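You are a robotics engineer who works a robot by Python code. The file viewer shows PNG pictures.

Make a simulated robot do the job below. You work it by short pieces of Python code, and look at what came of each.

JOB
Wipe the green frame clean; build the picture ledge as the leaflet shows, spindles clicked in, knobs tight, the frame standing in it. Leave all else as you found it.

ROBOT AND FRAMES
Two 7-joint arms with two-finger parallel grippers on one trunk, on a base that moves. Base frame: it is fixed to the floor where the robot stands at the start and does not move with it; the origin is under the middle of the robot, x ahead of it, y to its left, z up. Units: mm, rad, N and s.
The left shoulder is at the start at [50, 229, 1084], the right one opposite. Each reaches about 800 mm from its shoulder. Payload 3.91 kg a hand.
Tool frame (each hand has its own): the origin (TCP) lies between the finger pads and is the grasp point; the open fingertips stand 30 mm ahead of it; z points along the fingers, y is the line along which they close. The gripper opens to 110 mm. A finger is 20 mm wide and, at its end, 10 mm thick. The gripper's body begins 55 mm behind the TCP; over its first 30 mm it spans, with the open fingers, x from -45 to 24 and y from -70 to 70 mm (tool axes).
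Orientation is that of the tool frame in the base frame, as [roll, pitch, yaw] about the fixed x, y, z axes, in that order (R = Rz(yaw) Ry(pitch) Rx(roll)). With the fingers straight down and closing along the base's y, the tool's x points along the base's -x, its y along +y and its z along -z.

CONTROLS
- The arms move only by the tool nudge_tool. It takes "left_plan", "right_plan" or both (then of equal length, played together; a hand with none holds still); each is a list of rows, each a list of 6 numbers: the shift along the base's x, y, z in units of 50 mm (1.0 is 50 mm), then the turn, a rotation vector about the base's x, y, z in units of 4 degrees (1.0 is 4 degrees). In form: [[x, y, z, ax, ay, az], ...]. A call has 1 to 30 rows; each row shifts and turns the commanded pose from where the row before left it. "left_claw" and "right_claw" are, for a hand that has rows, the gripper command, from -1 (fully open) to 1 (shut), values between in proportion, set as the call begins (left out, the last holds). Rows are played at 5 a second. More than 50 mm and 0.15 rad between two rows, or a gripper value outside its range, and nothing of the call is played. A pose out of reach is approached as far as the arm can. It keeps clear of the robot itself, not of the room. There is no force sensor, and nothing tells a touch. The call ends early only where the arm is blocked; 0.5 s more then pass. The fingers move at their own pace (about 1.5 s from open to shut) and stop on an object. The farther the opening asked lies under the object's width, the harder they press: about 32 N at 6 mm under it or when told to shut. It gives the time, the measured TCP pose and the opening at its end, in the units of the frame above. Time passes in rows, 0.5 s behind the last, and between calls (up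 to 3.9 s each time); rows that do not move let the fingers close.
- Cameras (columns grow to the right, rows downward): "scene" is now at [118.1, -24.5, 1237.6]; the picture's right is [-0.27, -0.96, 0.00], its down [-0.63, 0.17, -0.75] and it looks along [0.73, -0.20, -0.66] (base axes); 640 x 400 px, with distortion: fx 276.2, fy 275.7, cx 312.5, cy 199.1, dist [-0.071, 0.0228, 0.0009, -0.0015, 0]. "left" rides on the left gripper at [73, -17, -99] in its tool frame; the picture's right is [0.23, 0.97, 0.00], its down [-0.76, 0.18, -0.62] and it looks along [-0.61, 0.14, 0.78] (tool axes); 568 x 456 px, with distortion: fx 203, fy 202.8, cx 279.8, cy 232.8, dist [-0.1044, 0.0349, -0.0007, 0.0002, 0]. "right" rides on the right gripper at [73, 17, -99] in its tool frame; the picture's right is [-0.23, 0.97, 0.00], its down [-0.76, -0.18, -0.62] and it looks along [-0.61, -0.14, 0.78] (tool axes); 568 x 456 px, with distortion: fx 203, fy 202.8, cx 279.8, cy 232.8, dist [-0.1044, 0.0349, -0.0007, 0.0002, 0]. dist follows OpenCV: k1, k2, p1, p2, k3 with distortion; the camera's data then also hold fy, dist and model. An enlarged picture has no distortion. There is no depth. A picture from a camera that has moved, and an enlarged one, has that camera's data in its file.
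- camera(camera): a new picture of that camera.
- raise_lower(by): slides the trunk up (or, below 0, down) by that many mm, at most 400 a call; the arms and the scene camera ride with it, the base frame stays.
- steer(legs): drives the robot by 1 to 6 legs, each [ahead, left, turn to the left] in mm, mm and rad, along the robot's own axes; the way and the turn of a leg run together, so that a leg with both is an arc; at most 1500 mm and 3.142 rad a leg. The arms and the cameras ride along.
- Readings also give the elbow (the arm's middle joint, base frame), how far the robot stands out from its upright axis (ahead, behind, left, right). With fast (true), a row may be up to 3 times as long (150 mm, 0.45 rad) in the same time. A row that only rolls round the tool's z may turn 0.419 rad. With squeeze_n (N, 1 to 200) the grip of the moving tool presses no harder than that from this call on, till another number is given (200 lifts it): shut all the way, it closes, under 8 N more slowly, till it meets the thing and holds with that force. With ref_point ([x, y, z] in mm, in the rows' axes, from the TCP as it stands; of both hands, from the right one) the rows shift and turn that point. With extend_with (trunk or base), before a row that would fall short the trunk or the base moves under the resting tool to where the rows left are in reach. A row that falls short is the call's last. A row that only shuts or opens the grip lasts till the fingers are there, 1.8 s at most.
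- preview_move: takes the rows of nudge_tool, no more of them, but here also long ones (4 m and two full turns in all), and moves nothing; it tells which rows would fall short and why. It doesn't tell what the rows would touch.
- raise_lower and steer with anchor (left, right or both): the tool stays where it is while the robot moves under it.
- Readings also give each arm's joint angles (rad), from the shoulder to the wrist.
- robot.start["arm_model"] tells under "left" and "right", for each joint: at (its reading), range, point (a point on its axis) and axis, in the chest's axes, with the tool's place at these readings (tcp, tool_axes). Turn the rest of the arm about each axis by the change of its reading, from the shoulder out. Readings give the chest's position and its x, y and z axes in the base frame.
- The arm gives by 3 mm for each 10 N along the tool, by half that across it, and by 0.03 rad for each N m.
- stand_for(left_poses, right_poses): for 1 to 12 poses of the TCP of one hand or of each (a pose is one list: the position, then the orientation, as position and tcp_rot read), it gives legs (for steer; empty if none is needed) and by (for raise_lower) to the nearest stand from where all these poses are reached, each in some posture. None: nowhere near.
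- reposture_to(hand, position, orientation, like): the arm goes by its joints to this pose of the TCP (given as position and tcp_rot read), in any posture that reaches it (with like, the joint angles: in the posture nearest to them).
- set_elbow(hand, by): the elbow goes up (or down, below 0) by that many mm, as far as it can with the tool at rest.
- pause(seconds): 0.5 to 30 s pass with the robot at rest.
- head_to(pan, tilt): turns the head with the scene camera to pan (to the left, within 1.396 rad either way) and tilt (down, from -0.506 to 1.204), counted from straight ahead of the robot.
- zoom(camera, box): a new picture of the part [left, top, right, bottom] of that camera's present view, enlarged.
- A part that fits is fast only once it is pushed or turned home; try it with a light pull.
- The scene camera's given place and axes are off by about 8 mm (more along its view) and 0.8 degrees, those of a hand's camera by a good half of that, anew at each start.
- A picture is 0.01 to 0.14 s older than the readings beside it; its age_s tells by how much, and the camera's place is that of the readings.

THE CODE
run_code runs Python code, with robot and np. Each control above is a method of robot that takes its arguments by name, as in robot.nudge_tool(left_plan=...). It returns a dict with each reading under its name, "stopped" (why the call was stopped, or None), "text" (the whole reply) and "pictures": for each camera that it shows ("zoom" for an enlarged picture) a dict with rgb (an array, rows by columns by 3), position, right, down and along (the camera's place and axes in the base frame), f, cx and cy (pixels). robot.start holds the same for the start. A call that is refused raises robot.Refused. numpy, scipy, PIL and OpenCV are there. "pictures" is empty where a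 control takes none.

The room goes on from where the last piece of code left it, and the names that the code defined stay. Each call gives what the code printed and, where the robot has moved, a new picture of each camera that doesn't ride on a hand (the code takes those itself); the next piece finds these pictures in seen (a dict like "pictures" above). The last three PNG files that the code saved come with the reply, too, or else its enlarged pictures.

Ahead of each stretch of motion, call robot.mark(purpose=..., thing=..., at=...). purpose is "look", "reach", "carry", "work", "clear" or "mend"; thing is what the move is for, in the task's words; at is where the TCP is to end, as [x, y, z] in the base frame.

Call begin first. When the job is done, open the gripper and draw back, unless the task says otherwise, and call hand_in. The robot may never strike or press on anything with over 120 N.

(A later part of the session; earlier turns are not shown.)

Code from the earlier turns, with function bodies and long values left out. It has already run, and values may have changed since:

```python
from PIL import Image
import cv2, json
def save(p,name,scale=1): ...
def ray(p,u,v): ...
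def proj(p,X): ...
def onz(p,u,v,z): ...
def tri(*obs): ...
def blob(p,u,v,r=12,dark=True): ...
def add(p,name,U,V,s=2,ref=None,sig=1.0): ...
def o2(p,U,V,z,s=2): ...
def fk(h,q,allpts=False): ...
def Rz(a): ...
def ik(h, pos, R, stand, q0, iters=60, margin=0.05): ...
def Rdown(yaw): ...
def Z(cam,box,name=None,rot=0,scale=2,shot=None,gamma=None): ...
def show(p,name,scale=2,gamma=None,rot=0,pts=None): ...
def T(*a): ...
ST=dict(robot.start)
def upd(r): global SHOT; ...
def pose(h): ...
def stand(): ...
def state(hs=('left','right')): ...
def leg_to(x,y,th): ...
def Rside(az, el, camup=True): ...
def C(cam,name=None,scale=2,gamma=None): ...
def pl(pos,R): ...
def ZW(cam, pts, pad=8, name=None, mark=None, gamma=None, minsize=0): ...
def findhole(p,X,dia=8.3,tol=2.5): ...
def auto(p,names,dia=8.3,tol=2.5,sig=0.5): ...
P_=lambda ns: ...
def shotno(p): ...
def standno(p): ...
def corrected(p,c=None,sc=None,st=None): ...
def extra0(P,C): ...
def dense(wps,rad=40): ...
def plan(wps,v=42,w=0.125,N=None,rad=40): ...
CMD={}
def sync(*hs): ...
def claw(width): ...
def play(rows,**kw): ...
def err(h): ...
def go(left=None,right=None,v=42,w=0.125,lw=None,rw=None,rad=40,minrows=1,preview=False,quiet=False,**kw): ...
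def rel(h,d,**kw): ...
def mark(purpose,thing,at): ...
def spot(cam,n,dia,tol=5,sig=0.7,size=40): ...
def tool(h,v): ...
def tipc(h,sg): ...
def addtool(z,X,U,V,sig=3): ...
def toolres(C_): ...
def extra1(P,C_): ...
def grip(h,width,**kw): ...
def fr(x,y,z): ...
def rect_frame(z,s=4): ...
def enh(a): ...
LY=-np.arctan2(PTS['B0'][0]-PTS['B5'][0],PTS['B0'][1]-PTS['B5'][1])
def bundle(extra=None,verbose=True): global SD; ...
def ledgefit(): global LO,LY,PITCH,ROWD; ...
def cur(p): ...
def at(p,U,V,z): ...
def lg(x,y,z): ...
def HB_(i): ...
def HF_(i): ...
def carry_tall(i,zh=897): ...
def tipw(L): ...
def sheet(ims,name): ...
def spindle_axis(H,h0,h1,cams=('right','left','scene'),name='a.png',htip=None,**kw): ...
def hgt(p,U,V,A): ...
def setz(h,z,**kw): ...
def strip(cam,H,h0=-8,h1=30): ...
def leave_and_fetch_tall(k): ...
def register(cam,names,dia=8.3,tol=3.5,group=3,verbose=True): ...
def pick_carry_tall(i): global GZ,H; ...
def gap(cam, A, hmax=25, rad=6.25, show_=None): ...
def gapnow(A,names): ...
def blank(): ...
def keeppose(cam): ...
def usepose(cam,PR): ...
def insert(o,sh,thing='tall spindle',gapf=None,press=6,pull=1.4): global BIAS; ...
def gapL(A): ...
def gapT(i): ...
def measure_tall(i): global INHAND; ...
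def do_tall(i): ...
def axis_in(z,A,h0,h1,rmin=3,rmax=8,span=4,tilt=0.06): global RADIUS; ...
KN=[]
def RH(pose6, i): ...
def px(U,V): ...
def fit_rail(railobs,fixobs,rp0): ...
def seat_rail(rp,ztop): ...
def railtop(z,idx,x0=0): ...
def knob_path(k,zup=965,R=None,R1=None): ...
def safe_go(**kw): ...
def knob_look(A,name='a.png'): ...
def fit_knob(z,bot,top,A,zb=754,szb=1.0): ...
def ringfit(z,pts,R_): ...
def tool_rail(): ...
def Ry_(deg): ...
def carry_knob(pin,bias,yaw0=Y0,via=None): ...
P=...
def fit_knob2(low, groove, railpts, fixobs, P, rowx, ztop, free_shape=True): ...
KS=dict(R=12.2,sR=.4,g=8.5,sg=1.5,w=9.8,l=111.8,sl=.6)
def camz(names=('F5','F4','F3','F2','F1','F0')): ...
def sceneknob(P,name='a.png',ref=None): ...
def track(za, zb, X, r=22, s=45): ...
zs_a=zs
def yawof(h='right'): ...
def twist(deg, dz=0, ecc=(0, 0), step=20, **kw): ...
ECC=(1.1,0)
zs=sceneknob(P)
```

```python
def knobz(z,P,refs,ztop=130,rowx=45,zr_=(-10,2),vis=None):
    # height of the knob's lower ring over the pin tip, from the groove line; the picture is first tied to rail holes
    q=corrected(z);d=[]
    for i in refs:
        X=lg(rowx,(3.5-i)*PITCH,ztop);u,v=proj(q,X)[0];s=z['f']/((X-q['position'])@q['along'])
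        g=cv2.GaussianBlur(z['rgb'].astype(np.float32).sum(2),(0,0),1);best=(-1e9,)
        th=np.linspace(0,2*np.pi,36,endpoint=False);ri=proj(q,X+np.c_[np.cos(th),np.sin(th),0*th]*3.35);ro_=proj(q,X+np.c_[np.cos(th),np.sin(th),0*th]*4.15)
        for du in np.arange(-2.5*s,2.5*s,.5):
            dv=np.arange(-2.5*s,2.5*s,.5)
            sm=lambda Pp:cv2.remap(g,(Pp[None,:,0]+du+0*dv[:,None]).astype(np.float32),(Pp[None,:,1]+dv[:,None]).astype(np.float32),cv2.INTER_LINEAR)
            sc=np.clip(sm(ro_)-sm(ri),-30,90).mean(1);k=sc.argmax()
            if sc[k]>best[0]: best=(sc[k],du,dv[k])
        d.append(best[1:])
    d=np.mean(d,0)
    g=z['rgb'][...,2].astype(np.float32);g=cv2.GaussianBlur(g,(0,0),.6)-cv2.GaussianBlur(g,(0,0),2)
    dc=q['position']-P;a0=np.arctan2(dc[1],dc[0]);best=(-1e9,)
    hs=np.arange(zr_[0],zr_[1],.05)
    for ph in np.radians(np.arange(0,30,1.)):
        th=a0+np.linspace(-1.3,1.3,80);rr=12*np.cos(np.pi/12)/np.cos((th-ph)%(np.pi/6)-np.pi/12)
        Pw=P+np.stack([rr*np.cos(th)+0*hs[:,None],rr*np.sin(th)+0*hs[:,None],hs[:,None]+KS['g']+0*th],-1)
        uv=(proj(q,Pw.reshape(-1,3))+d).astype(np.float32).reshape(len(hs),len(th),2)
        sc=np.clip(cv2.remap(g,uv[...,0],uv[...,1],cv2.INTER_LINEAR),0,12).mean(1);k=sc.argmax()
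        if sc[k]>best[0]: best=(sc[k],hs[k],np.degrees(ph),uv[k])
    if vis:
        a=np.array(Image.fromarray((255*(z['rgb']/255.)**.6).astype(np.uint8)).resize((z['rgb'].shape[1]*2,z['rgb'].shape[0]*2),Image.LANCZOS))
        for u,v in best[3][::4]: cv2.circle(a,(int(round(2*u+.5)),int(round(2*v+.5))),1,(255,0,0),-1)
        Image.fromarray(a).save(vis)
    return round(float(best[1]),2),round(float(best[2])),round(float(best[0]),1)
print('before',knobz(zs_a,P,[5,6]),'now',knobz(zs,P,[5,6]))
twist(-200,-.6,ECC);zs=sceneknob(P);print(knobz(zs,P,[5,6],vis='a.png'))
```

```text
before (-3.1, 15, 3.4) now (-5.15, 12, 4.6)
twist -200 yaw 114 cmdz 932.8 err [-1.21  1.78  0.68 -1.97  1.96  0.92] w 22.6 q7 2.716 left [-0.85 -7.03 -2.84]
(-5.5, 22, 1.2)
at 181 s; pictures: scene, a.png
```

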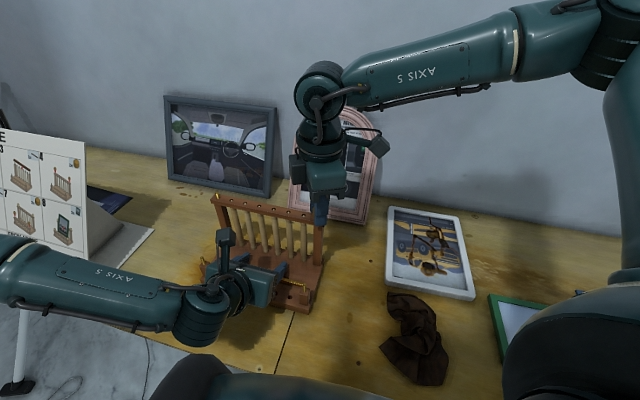

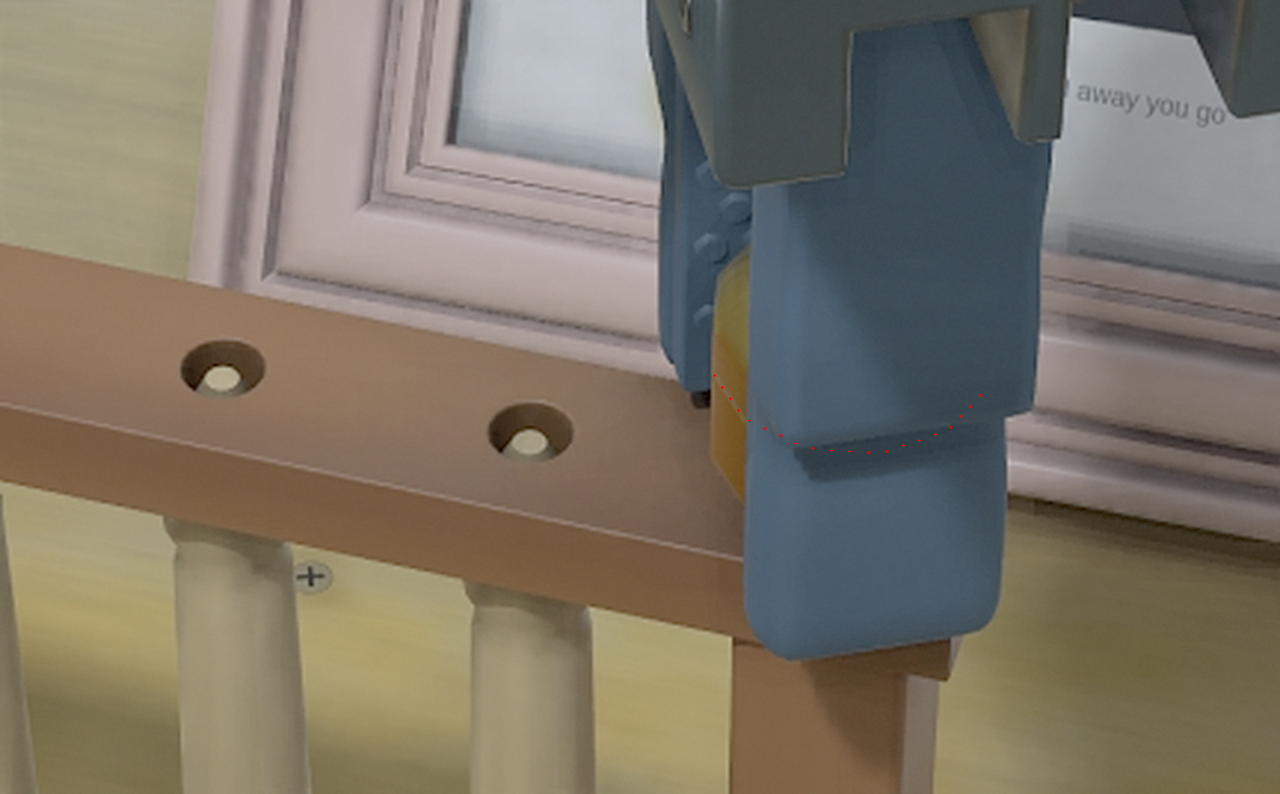

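```python
def unwind(deg,ecc=(0,0),zc=None,width=33):
    p,R=CMD['right'];d=R@np.array([ecc[0],ecc[1],0.]);d[2]=0 if zc is None else zc-p[2]
    grip('right',width)
    n=int(np.ceil(abs(deg)/24))+1;w=np.ones(n);w[0]=w[-1]=.5;w/=w.sum()
    rows=np.c_[np.outer(w,d)/50,0*w,0*w,deg*w/4];play({'right':rows},fast=True)
    print('unwound yaw %.0f'%yawof(),'q7',ST['right_joint angles'][6])
unwind(315,ECC,935.5)
zs=sceneknob(P);print(knobz(zs,P,[5,6],vis='a.png'))
```

```text
right w 32.5 err [-0.71  2.28 -1.02 -1.97  1.96 -1.08]
unwound yaw 69 q7 -2.754
(-5.45, 24, 4.4)
at 185 s; pictures: scene, a.png
```

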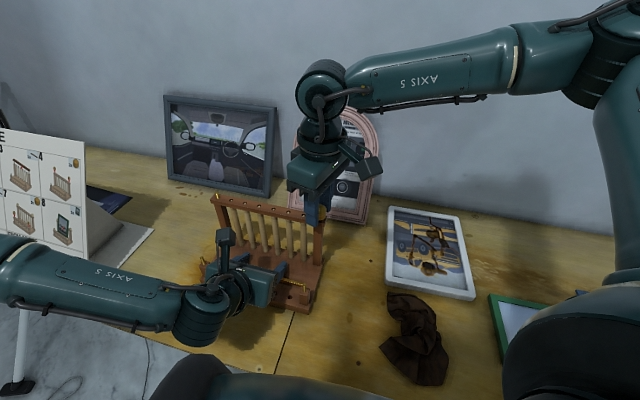

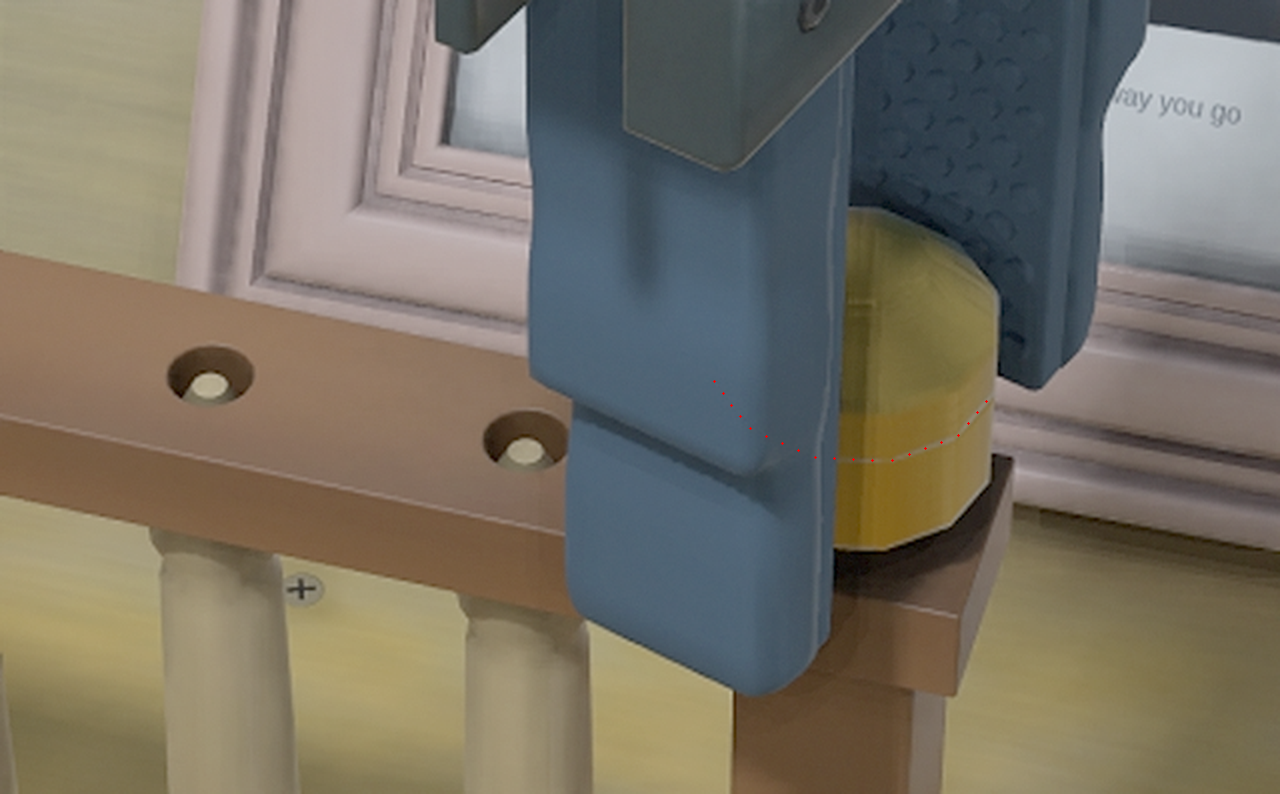

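```python
grip('right',0)
twist(-60,-1.6);twist(-263,-.9)
unwind(330,zc=935.0)
zs=sceneknob(P);print(knobz(zs,P,[5,6],vis='a.png'))
```

```text
right w 22.6 err [-0.96  3.09 -2.    4.88 -1.24  0.32]
twist -60 yaw 9 cmdz 933.9 err [ 0.44  2.09  0.3  -1.26 -2.22 -2.49] w 22.4 q7 -1.733 left [-0.85 -7.03 -2.84]
twist -263 yaw 106 cmdz 933.0 err [ 0.14  3.69  0.4  -3.32  0.71 -3.46] w 22.4 q7 2.857 left [-0.85 -7.03 -2.84]
right w 32.6 err [-1.56  2.09 -1.9  -3.32  0.71 -5.46]
unwound yaw 76 q7 -2.873
(-6.25, 29, 3.5)
at 194 s; pictures: scene, a.png
```

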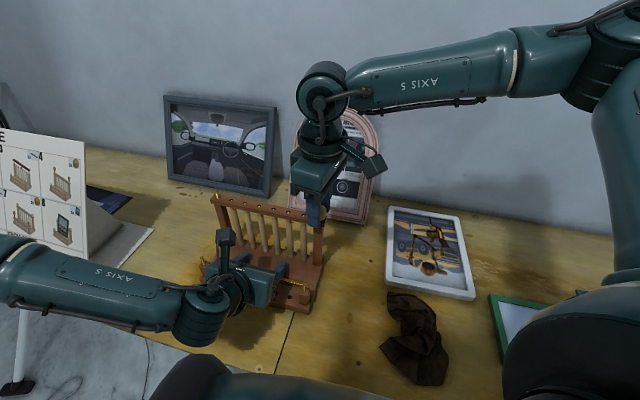

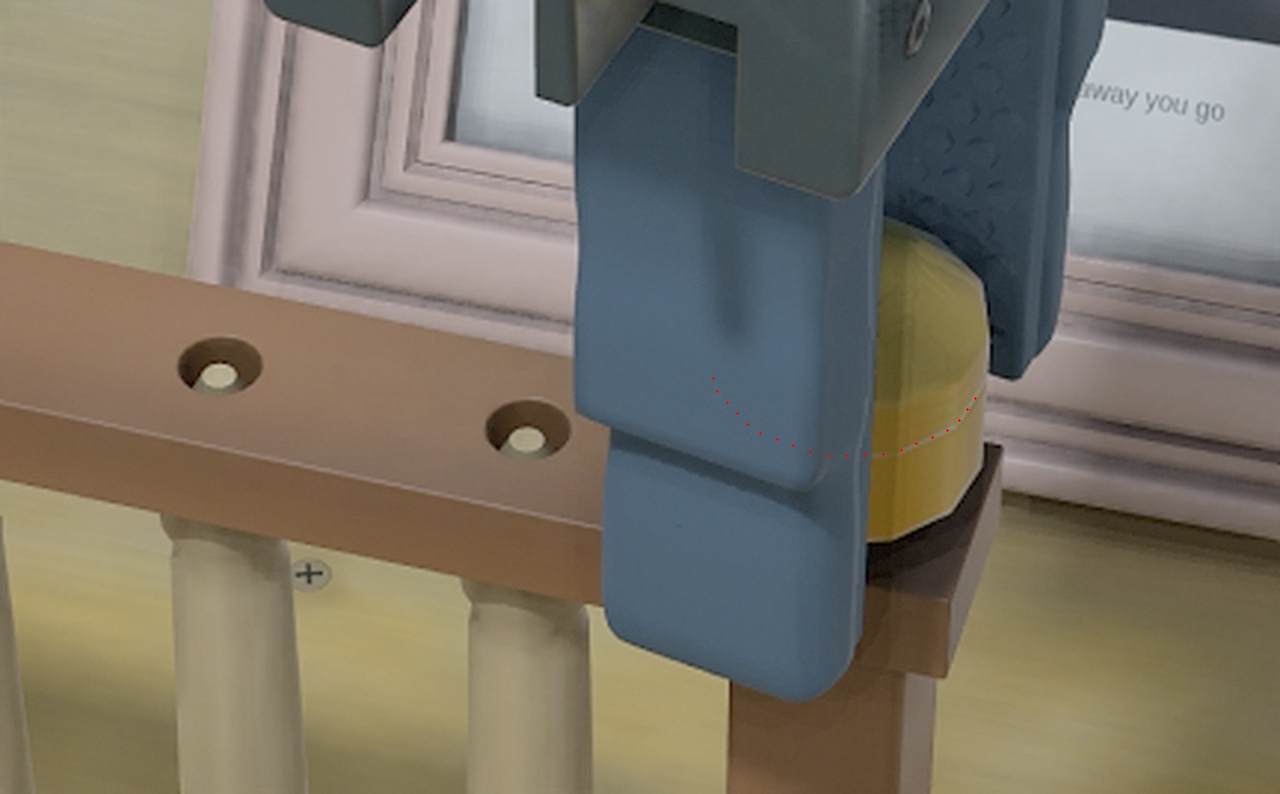

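```python
grip('right',0)
twist(-330,-1.3)
zr3=ZW('right',[tool('right',[0,0,20])[0]],0,'b.png',minsize=70,gamma=.7)
tq=err('right')[5]
if tq<8:
    unwind(330,zc=934.5);zs=sceneknob(P);print(knobz(zs,P,[5,6],vis='a.png'))
```

```text
right w 22.7 err [-0.66  1.69 -0.6   1.11  0.33  1.14]
twist -330 yaw 106 cmdz 933.7 err [-0.26  2.49 -1.4  -2.45 -2.36 -0.45] w 22.7 q7 2.857 left [-0.85 -7.03 -2.84]
right w 32.5 err [ 0.64  1.89 -2.   -3.68 -1.67 -3.46]
unwound yaw 76 q7 -2.868
(-7.1, 0, 3.5)
at 202 s; pictures: scene, b.png, a.png
```

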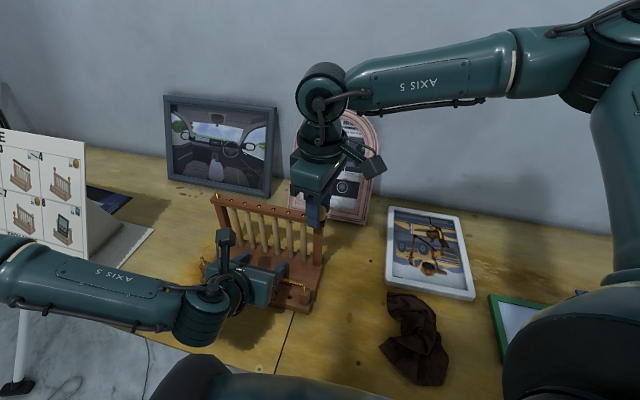

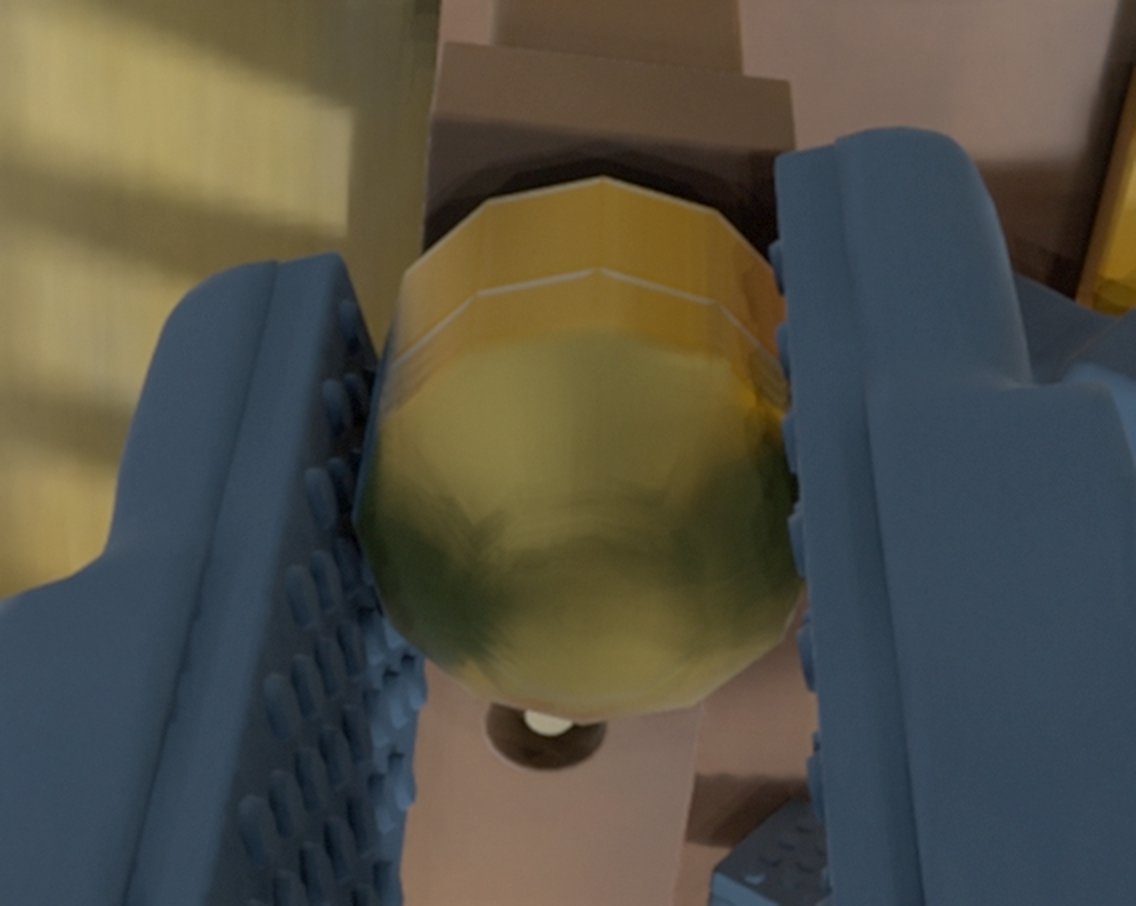

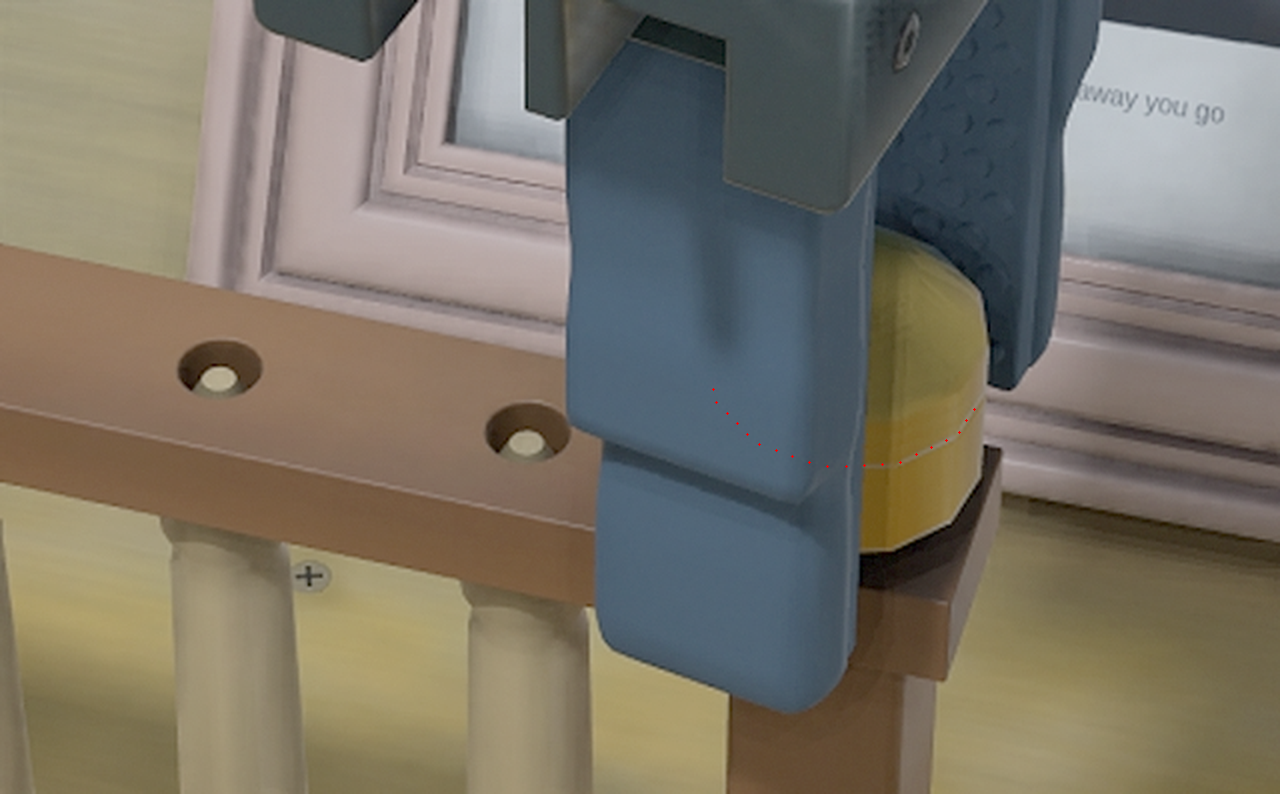

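```python
def stroke(parts,dz=-.0034,lim=9):
    for d in parts:
        r=twist(-d,dz*d)
        if err('right')[5]>lim or r['stopped']: return True
    return False
grip('right',0)
tight=stroke([110,110,110]);print(tight)
zr3=ZW('right',[tool('right',[0,0,20])[0]],0,'b.png',minsize=70,gamma=.7)
if not tight:
    unwind(330,zc=934.5);zs=sceneknob(P);print(knobz(zs,P,[5,6],zr_=(-12,0),vis='a.png'))
else: zs=sceneknob(P);print(knobz(zs,P,[5,6],zr_=(-12,0),vis='a.png'))
```

```text
right w 23.4 err [-1.16  2.69 -2.    3.3   0.82  1.14]
twist -110 yaw -34 cmdz 934.1 err [ 0.74  1.39 -2.53 -2.44 -0.76 -9.18] w 23.3 q7 -0.979 left [-0.85 -7.03 -2.84]
twist -110 yaw -144 cmdz 933.8 err [-0.66  0.59 -2.05 -4.81  3.93 -4.31] w 23.3 q7 0.939 left [-0.85 -7.03 -2.84]
twist -110 yaw 106 cmdz 933.4 err [-0.86  2.79 -2.48 -0.31  4.69  3.55] w 23.3 q7 2.85 left [-0.85 -7.03 -2.84]
False
right w 33.2 err [-1.76  2.79 -2.68  0.24  2.77  3.54]
unwound yaw 76 q7 -2.871
(-8.15, 29, 3.3)
at 212 s; pictures: scene, b.png, a.png
```

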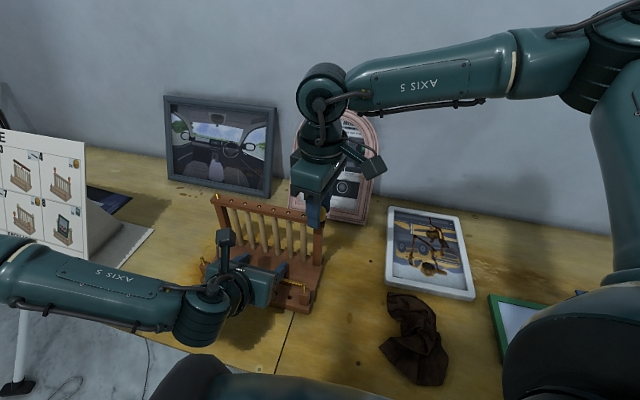

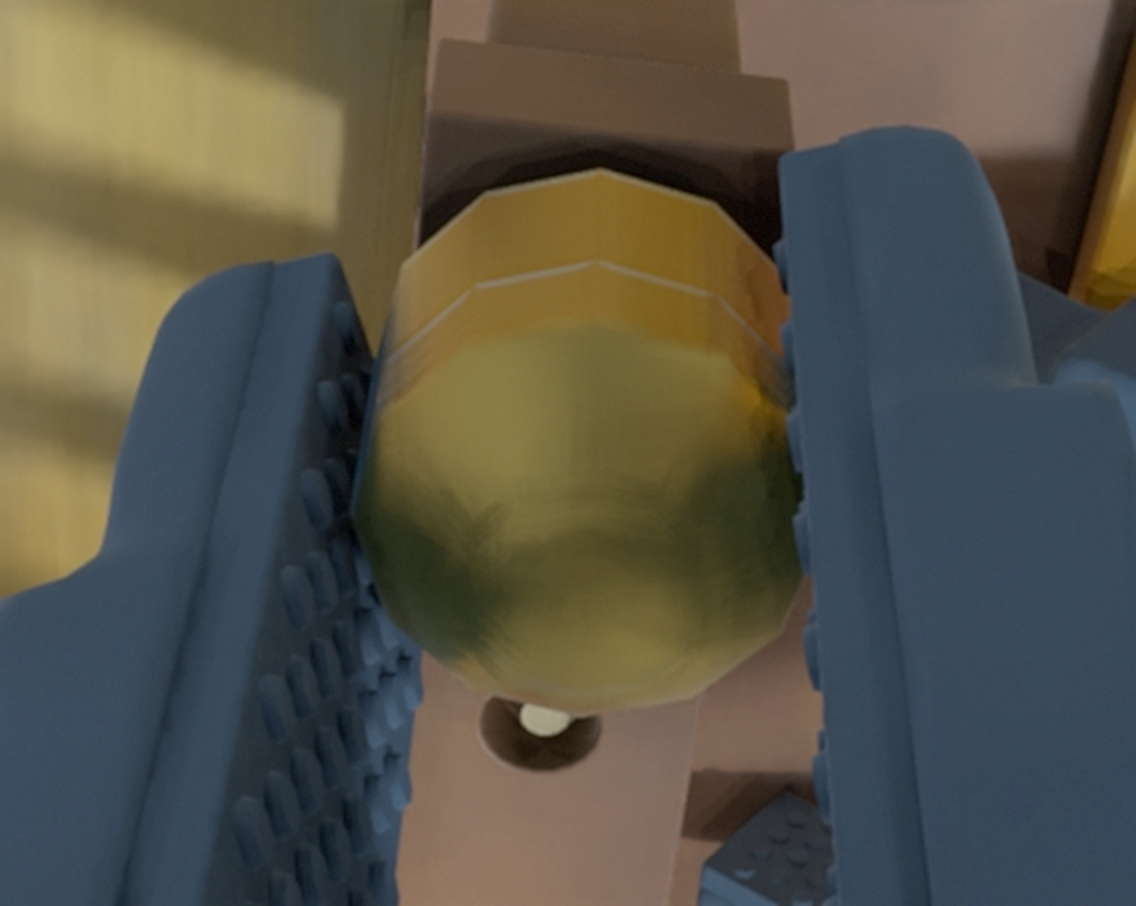

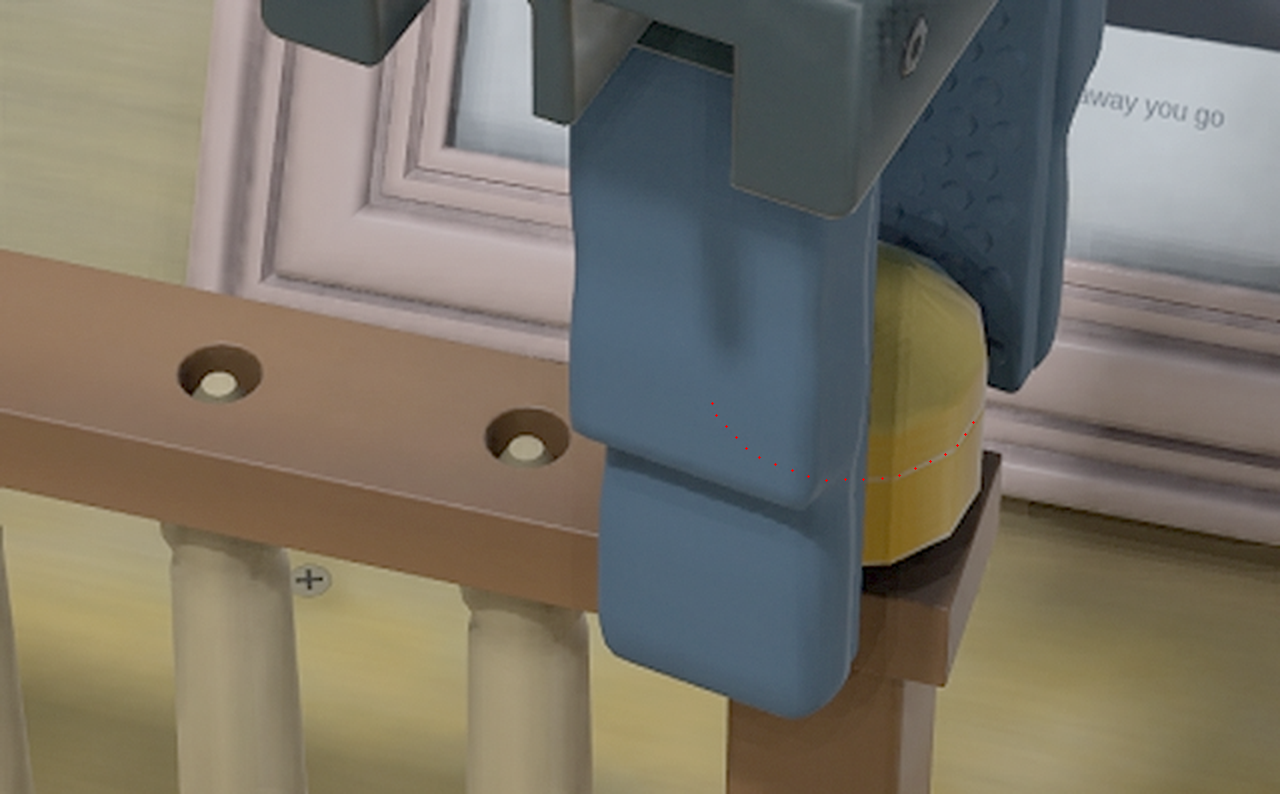

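```python
CMD_=CMD['right'][0].copy()
rel('right',[0,0,-1.2],v=3,rw=0);grip('right',0)
zr2=ZW('right',[tool('right',[0,0,20])[0]],0,'c.png',minsize=70,gamma=.7)
tight=stroke([110,55,55,55,55],lim=11);print(tight)
zr3=ZW('right',[tool('right',[0,0,20])[0]],0,'b.png',minsize=70,gamma=.7)
zs=sceneknob(P);print(knobz(zs,P,[5,6],zr_=(-12,0),vis='a.png'))
```

```text
right N 1 [682.0, 17.8, 932.2] err [-1.06  1.29 -1.1   2.52 -2.27 -2.86] w 22.7
right w 22.6 err [-1.06  1.29 -1.1   2.52 -2.27 -2.86]
twist -110 yaw -34 cmdz 932.9 err [-0.56  1.19 -0.53 -1.61 -1.32 -4.18] w 22.6 q7 -0.979 left [-0.85 -7.03 -2.84]
twist -55 yaw -89 cmdz 932.7 err [-1.16  1.59 -0.64  0.01 -0.59  2.75] w 23.1 q7 -0.028 left [-0.85 -7.03 -2.84]
twist -55 yaw -144 cmdz 932.6 err [-0.36  3.99 -1.75 -1.66  1.27  1.68] w 22.8 q7 0.932 left [-0.85 -7.03 -2.84]
twist -55 yaw 161 cmdz 932.4 err [-1.36  1.69 -1.96 -3.4   1.17  2.61] w 23.0 q7 1.895 left [-0.85 -7.03 -2.84]
twist -55 yaw 106 cmdz 932.2 err [-1.46  2.89 -1.08  0.44 -1.53  1.54] w 22.9 q7 2.857 left [-0.85 -7.03 -2.84]
False
(-12.0, 22, 0.8)
at 219 s; pictures: scene, c.png, b.png, a.png
```

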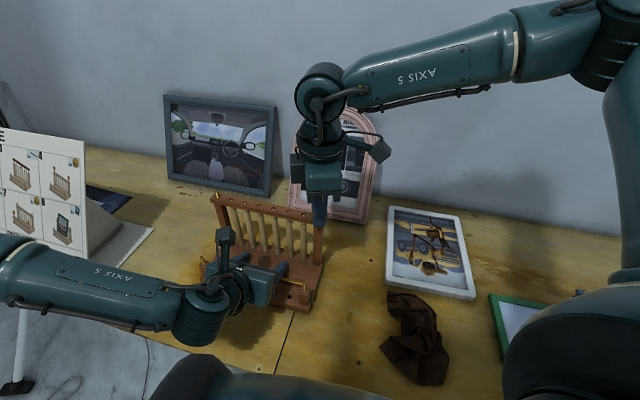

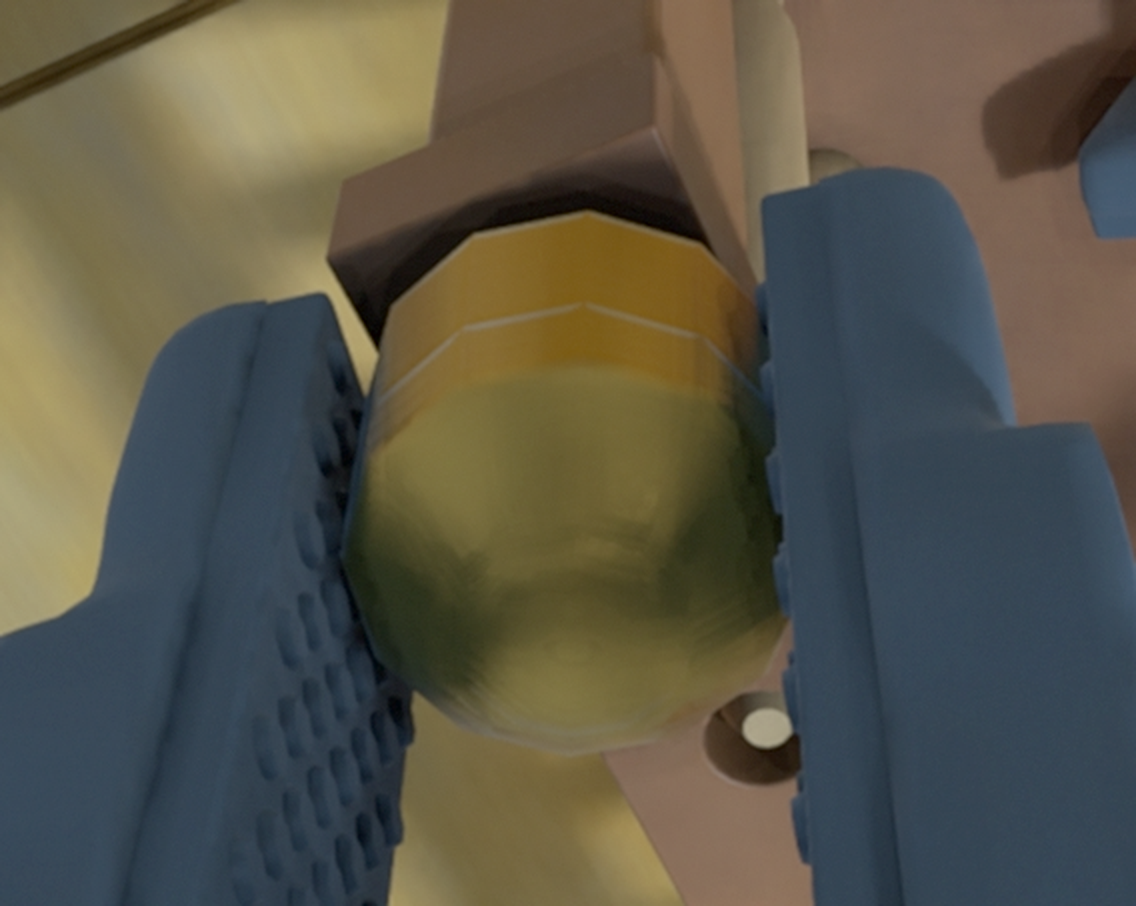

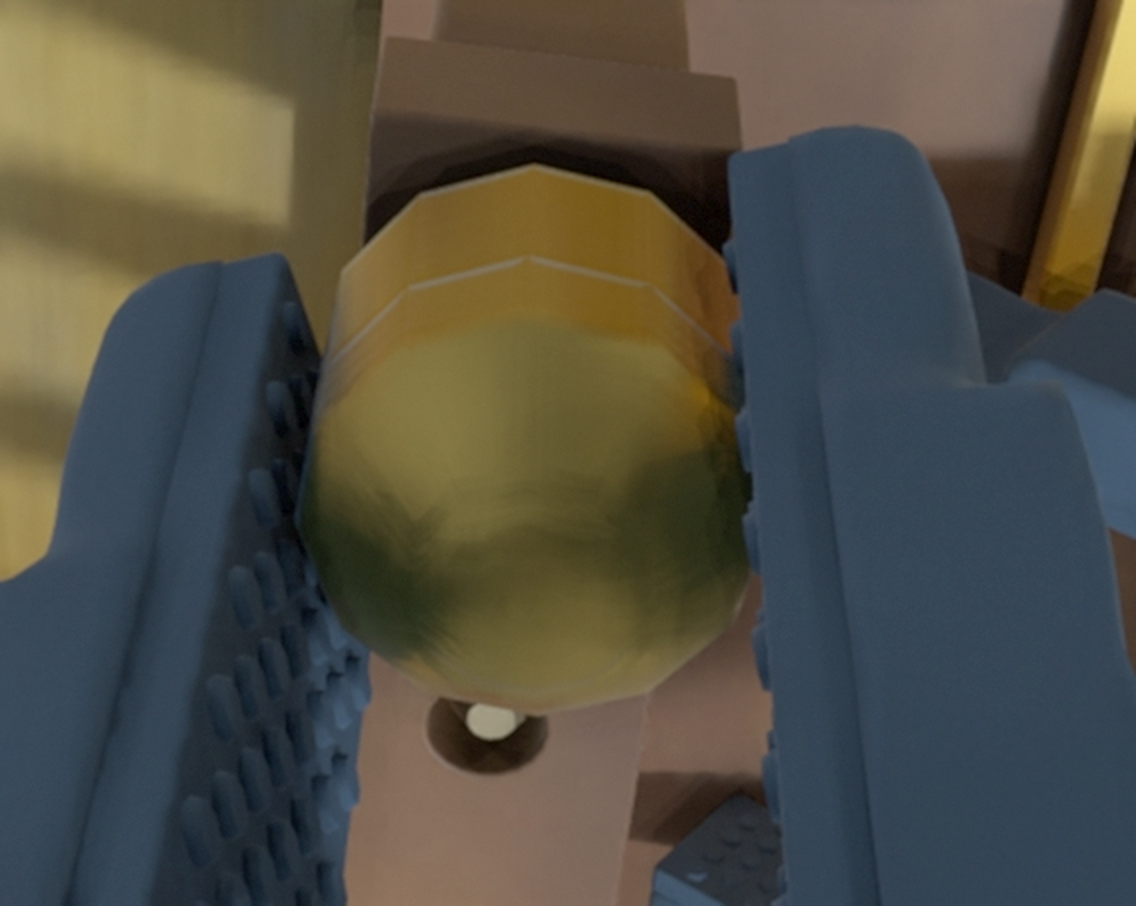

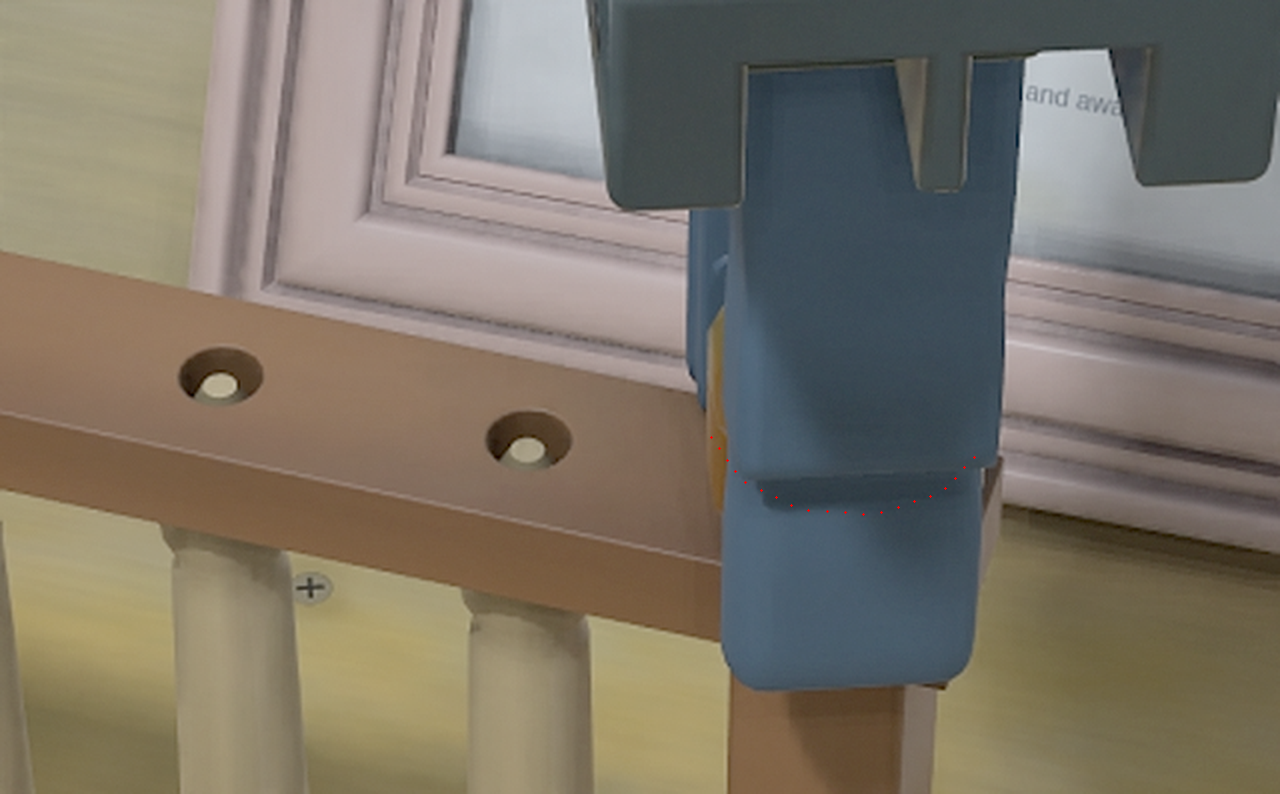

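```python
unwind(330,zc=933.0);zs=sceneknob(P);print(knobz(zs,P,[5,6],zr_=(-12,0),vis='a.png'))
zr3=ZW('right',[tool('right',[0,0,20])[0]],0,'b.png',minsize=70,gamma=.7)
```

```text
right w 33.2 err [-1.16  1.99 -3.18  0.44 -1.53 -0.46]
unwound yaw 76 q7 -2.871
(-8.55, 3, 3.3)
at 223 s; pictures: scene, a.png, b.png
```

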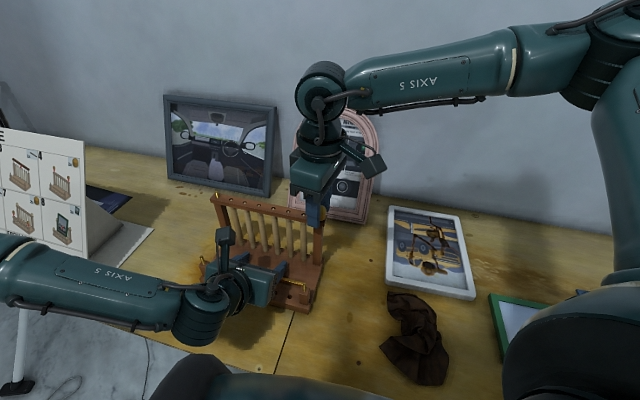

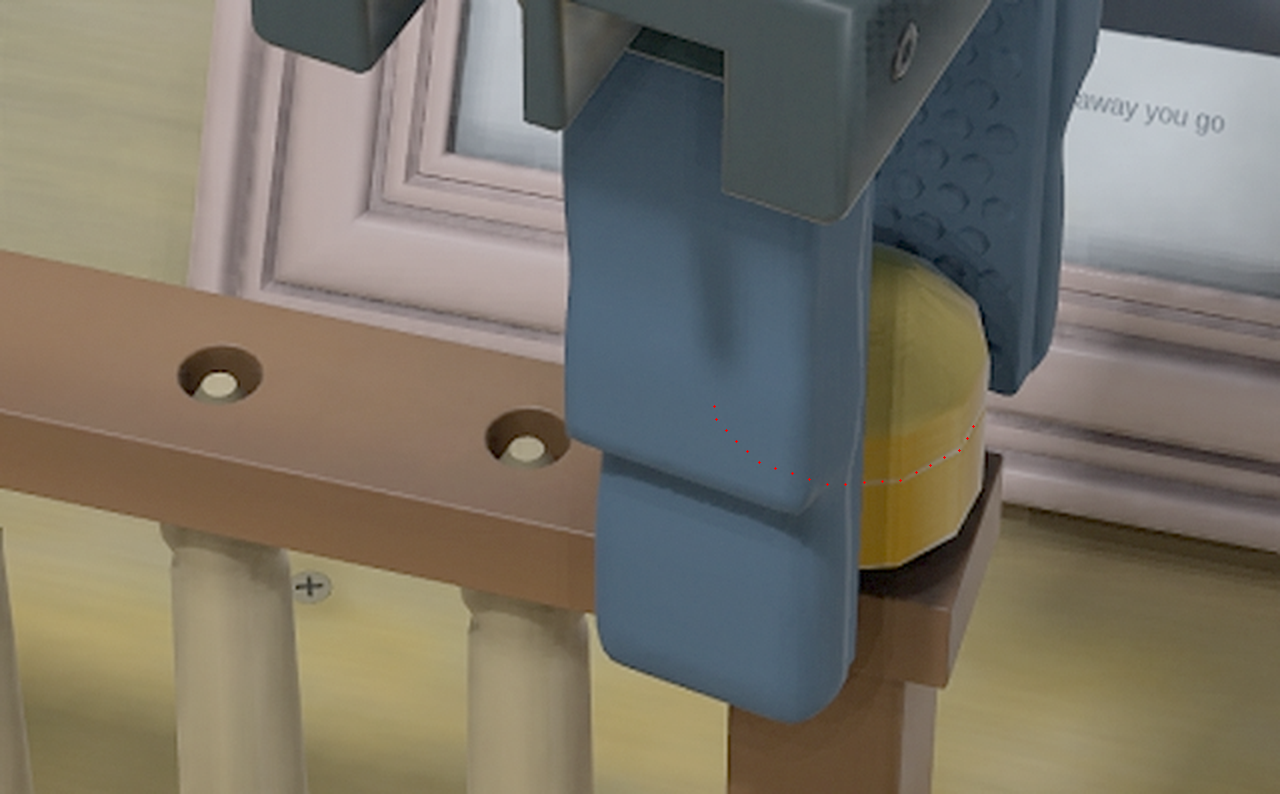

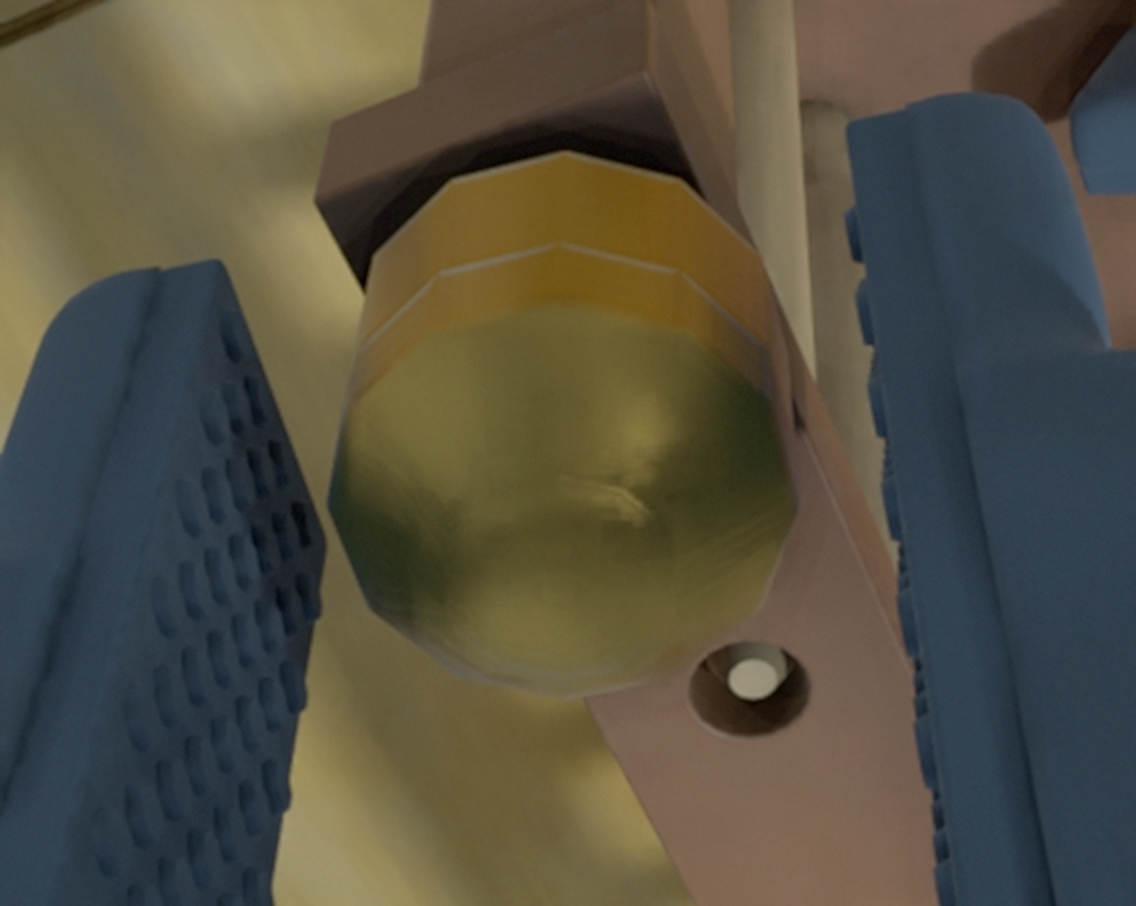

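```python
go(right=[(CMD['right'][0]+[0,0,-.5],Rz(np.radians(3))@CMD['right'][1])],rw=0);grip('right',0);q0=ST['right_joint angles'][6]
twist(-8,0);print('q7 lag',np.radians(8)-(ST['right_joint angles'][6]-q0))
twist(-8,0);print('q7 lag',np.radians(16)-(ST['right_joint angles'][6]-q0))
grip('right',36);print('q7 lag',np.radians(16)-(ST['right_joint angles'][6]-q0))
zs=sceneknob(P);print(knobz(zs,P,[5,6],zr_=(-12,0),vis='a.png'))
```

```text
right N 1 [682.6, 19.7, 931.4] err [-0.46  3.19 -1.1  -5.02  0.38 -3.22] w 22.2
right w 22.1 err [-0.46  3.19 -1.1  -3.81  1.35 -2.22]
twist -8 yaw 71 cmdz 932.5 err [-0.46  2.99 -1.2  -0.53 -4.67  8.41] w 22.6 q7 -2.787 left [-0.85 -7.03 -2.84]
q7 lag 0.004626340159546133
twist -8 yaw 63 cmdz 932.5 err [-0.26  3.19 -1.4  -1.61 -0.97  4.04] w 23.2 q7 -2.649 left [-0.85 -7.03 -2.84]
q7 lag 0.006252680319092596
right w 36.1 err [-0.86  2.09 -0.8   0.71 -0.82  3.04]
q7 lag 0.005252680319092706
(-8.55, 3, 4.5)
at 227 s; pictures: scene, a.png
```

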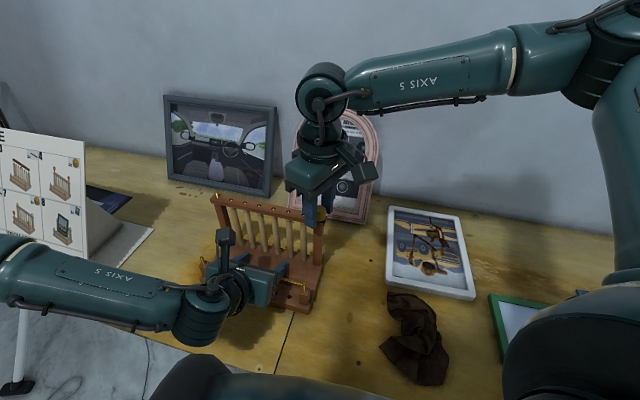

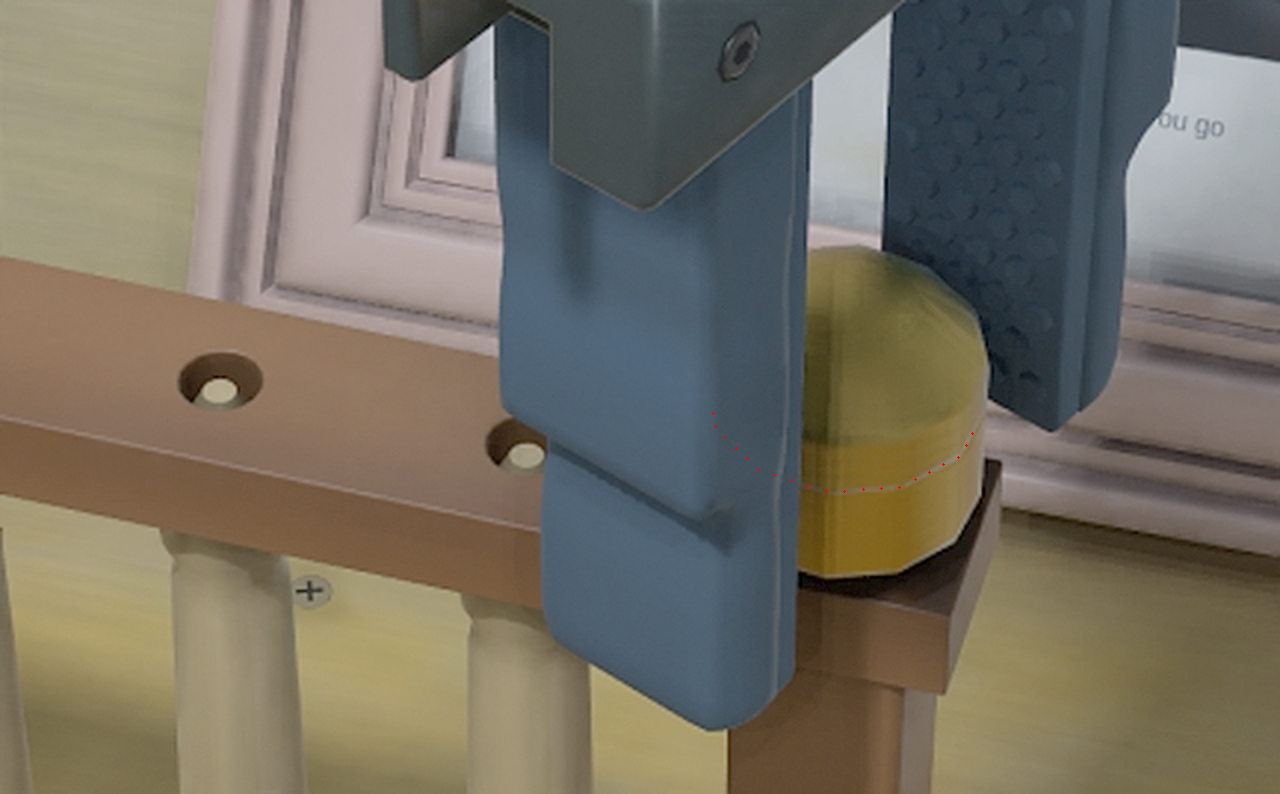

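```python
def knob_path(k,zup=985,yaw=None,dy=-2.7):
    ys=np.degrees(-np.pi/2+LY) if yaw is None else yaw;y0=yawof();p=CMD['right'][0];g=np.array([KN[k][0]-.3,KN[k][1]+dy,787.5])
    f=lambda t:Ry_(y0+t*(ys-y0))
    return [([p[0],p[1],zup],None,20),([680,-100,zup-5],f(.3),60),([660,-500,910],f(.8),100),([g[0]+8,g[1],845],f(1),30),([g[0],g[1],820],f(1),10),(g,f(1))]
mark('reach','knob 2',[KN[1][0],KN[1][1],787.5])
r=safe_go(right=knob_path(1),v=44,w=.135)
if r: state(['right']);zk=knob_look(KN[1])
```

```text
right N 26 [492.5, -610.8, 786.3] err [-1.9   3.29 -1.2   2.11  1.44 -2.15] w 36.1
right [492.5, -610.8, 786.3] [-3.14, -0.002, 1.497] w 36.1 q [-0.965, 0.391, 1.429, 1.812, -2.094, 1.798, -1.986] el [242.3, -458.7, 915.6]
t 232.2 chest [235.5, -52.0, 1080.1] [235.7, -48.7, 0.469]
at 232 s; pictures: scene, a.png
```

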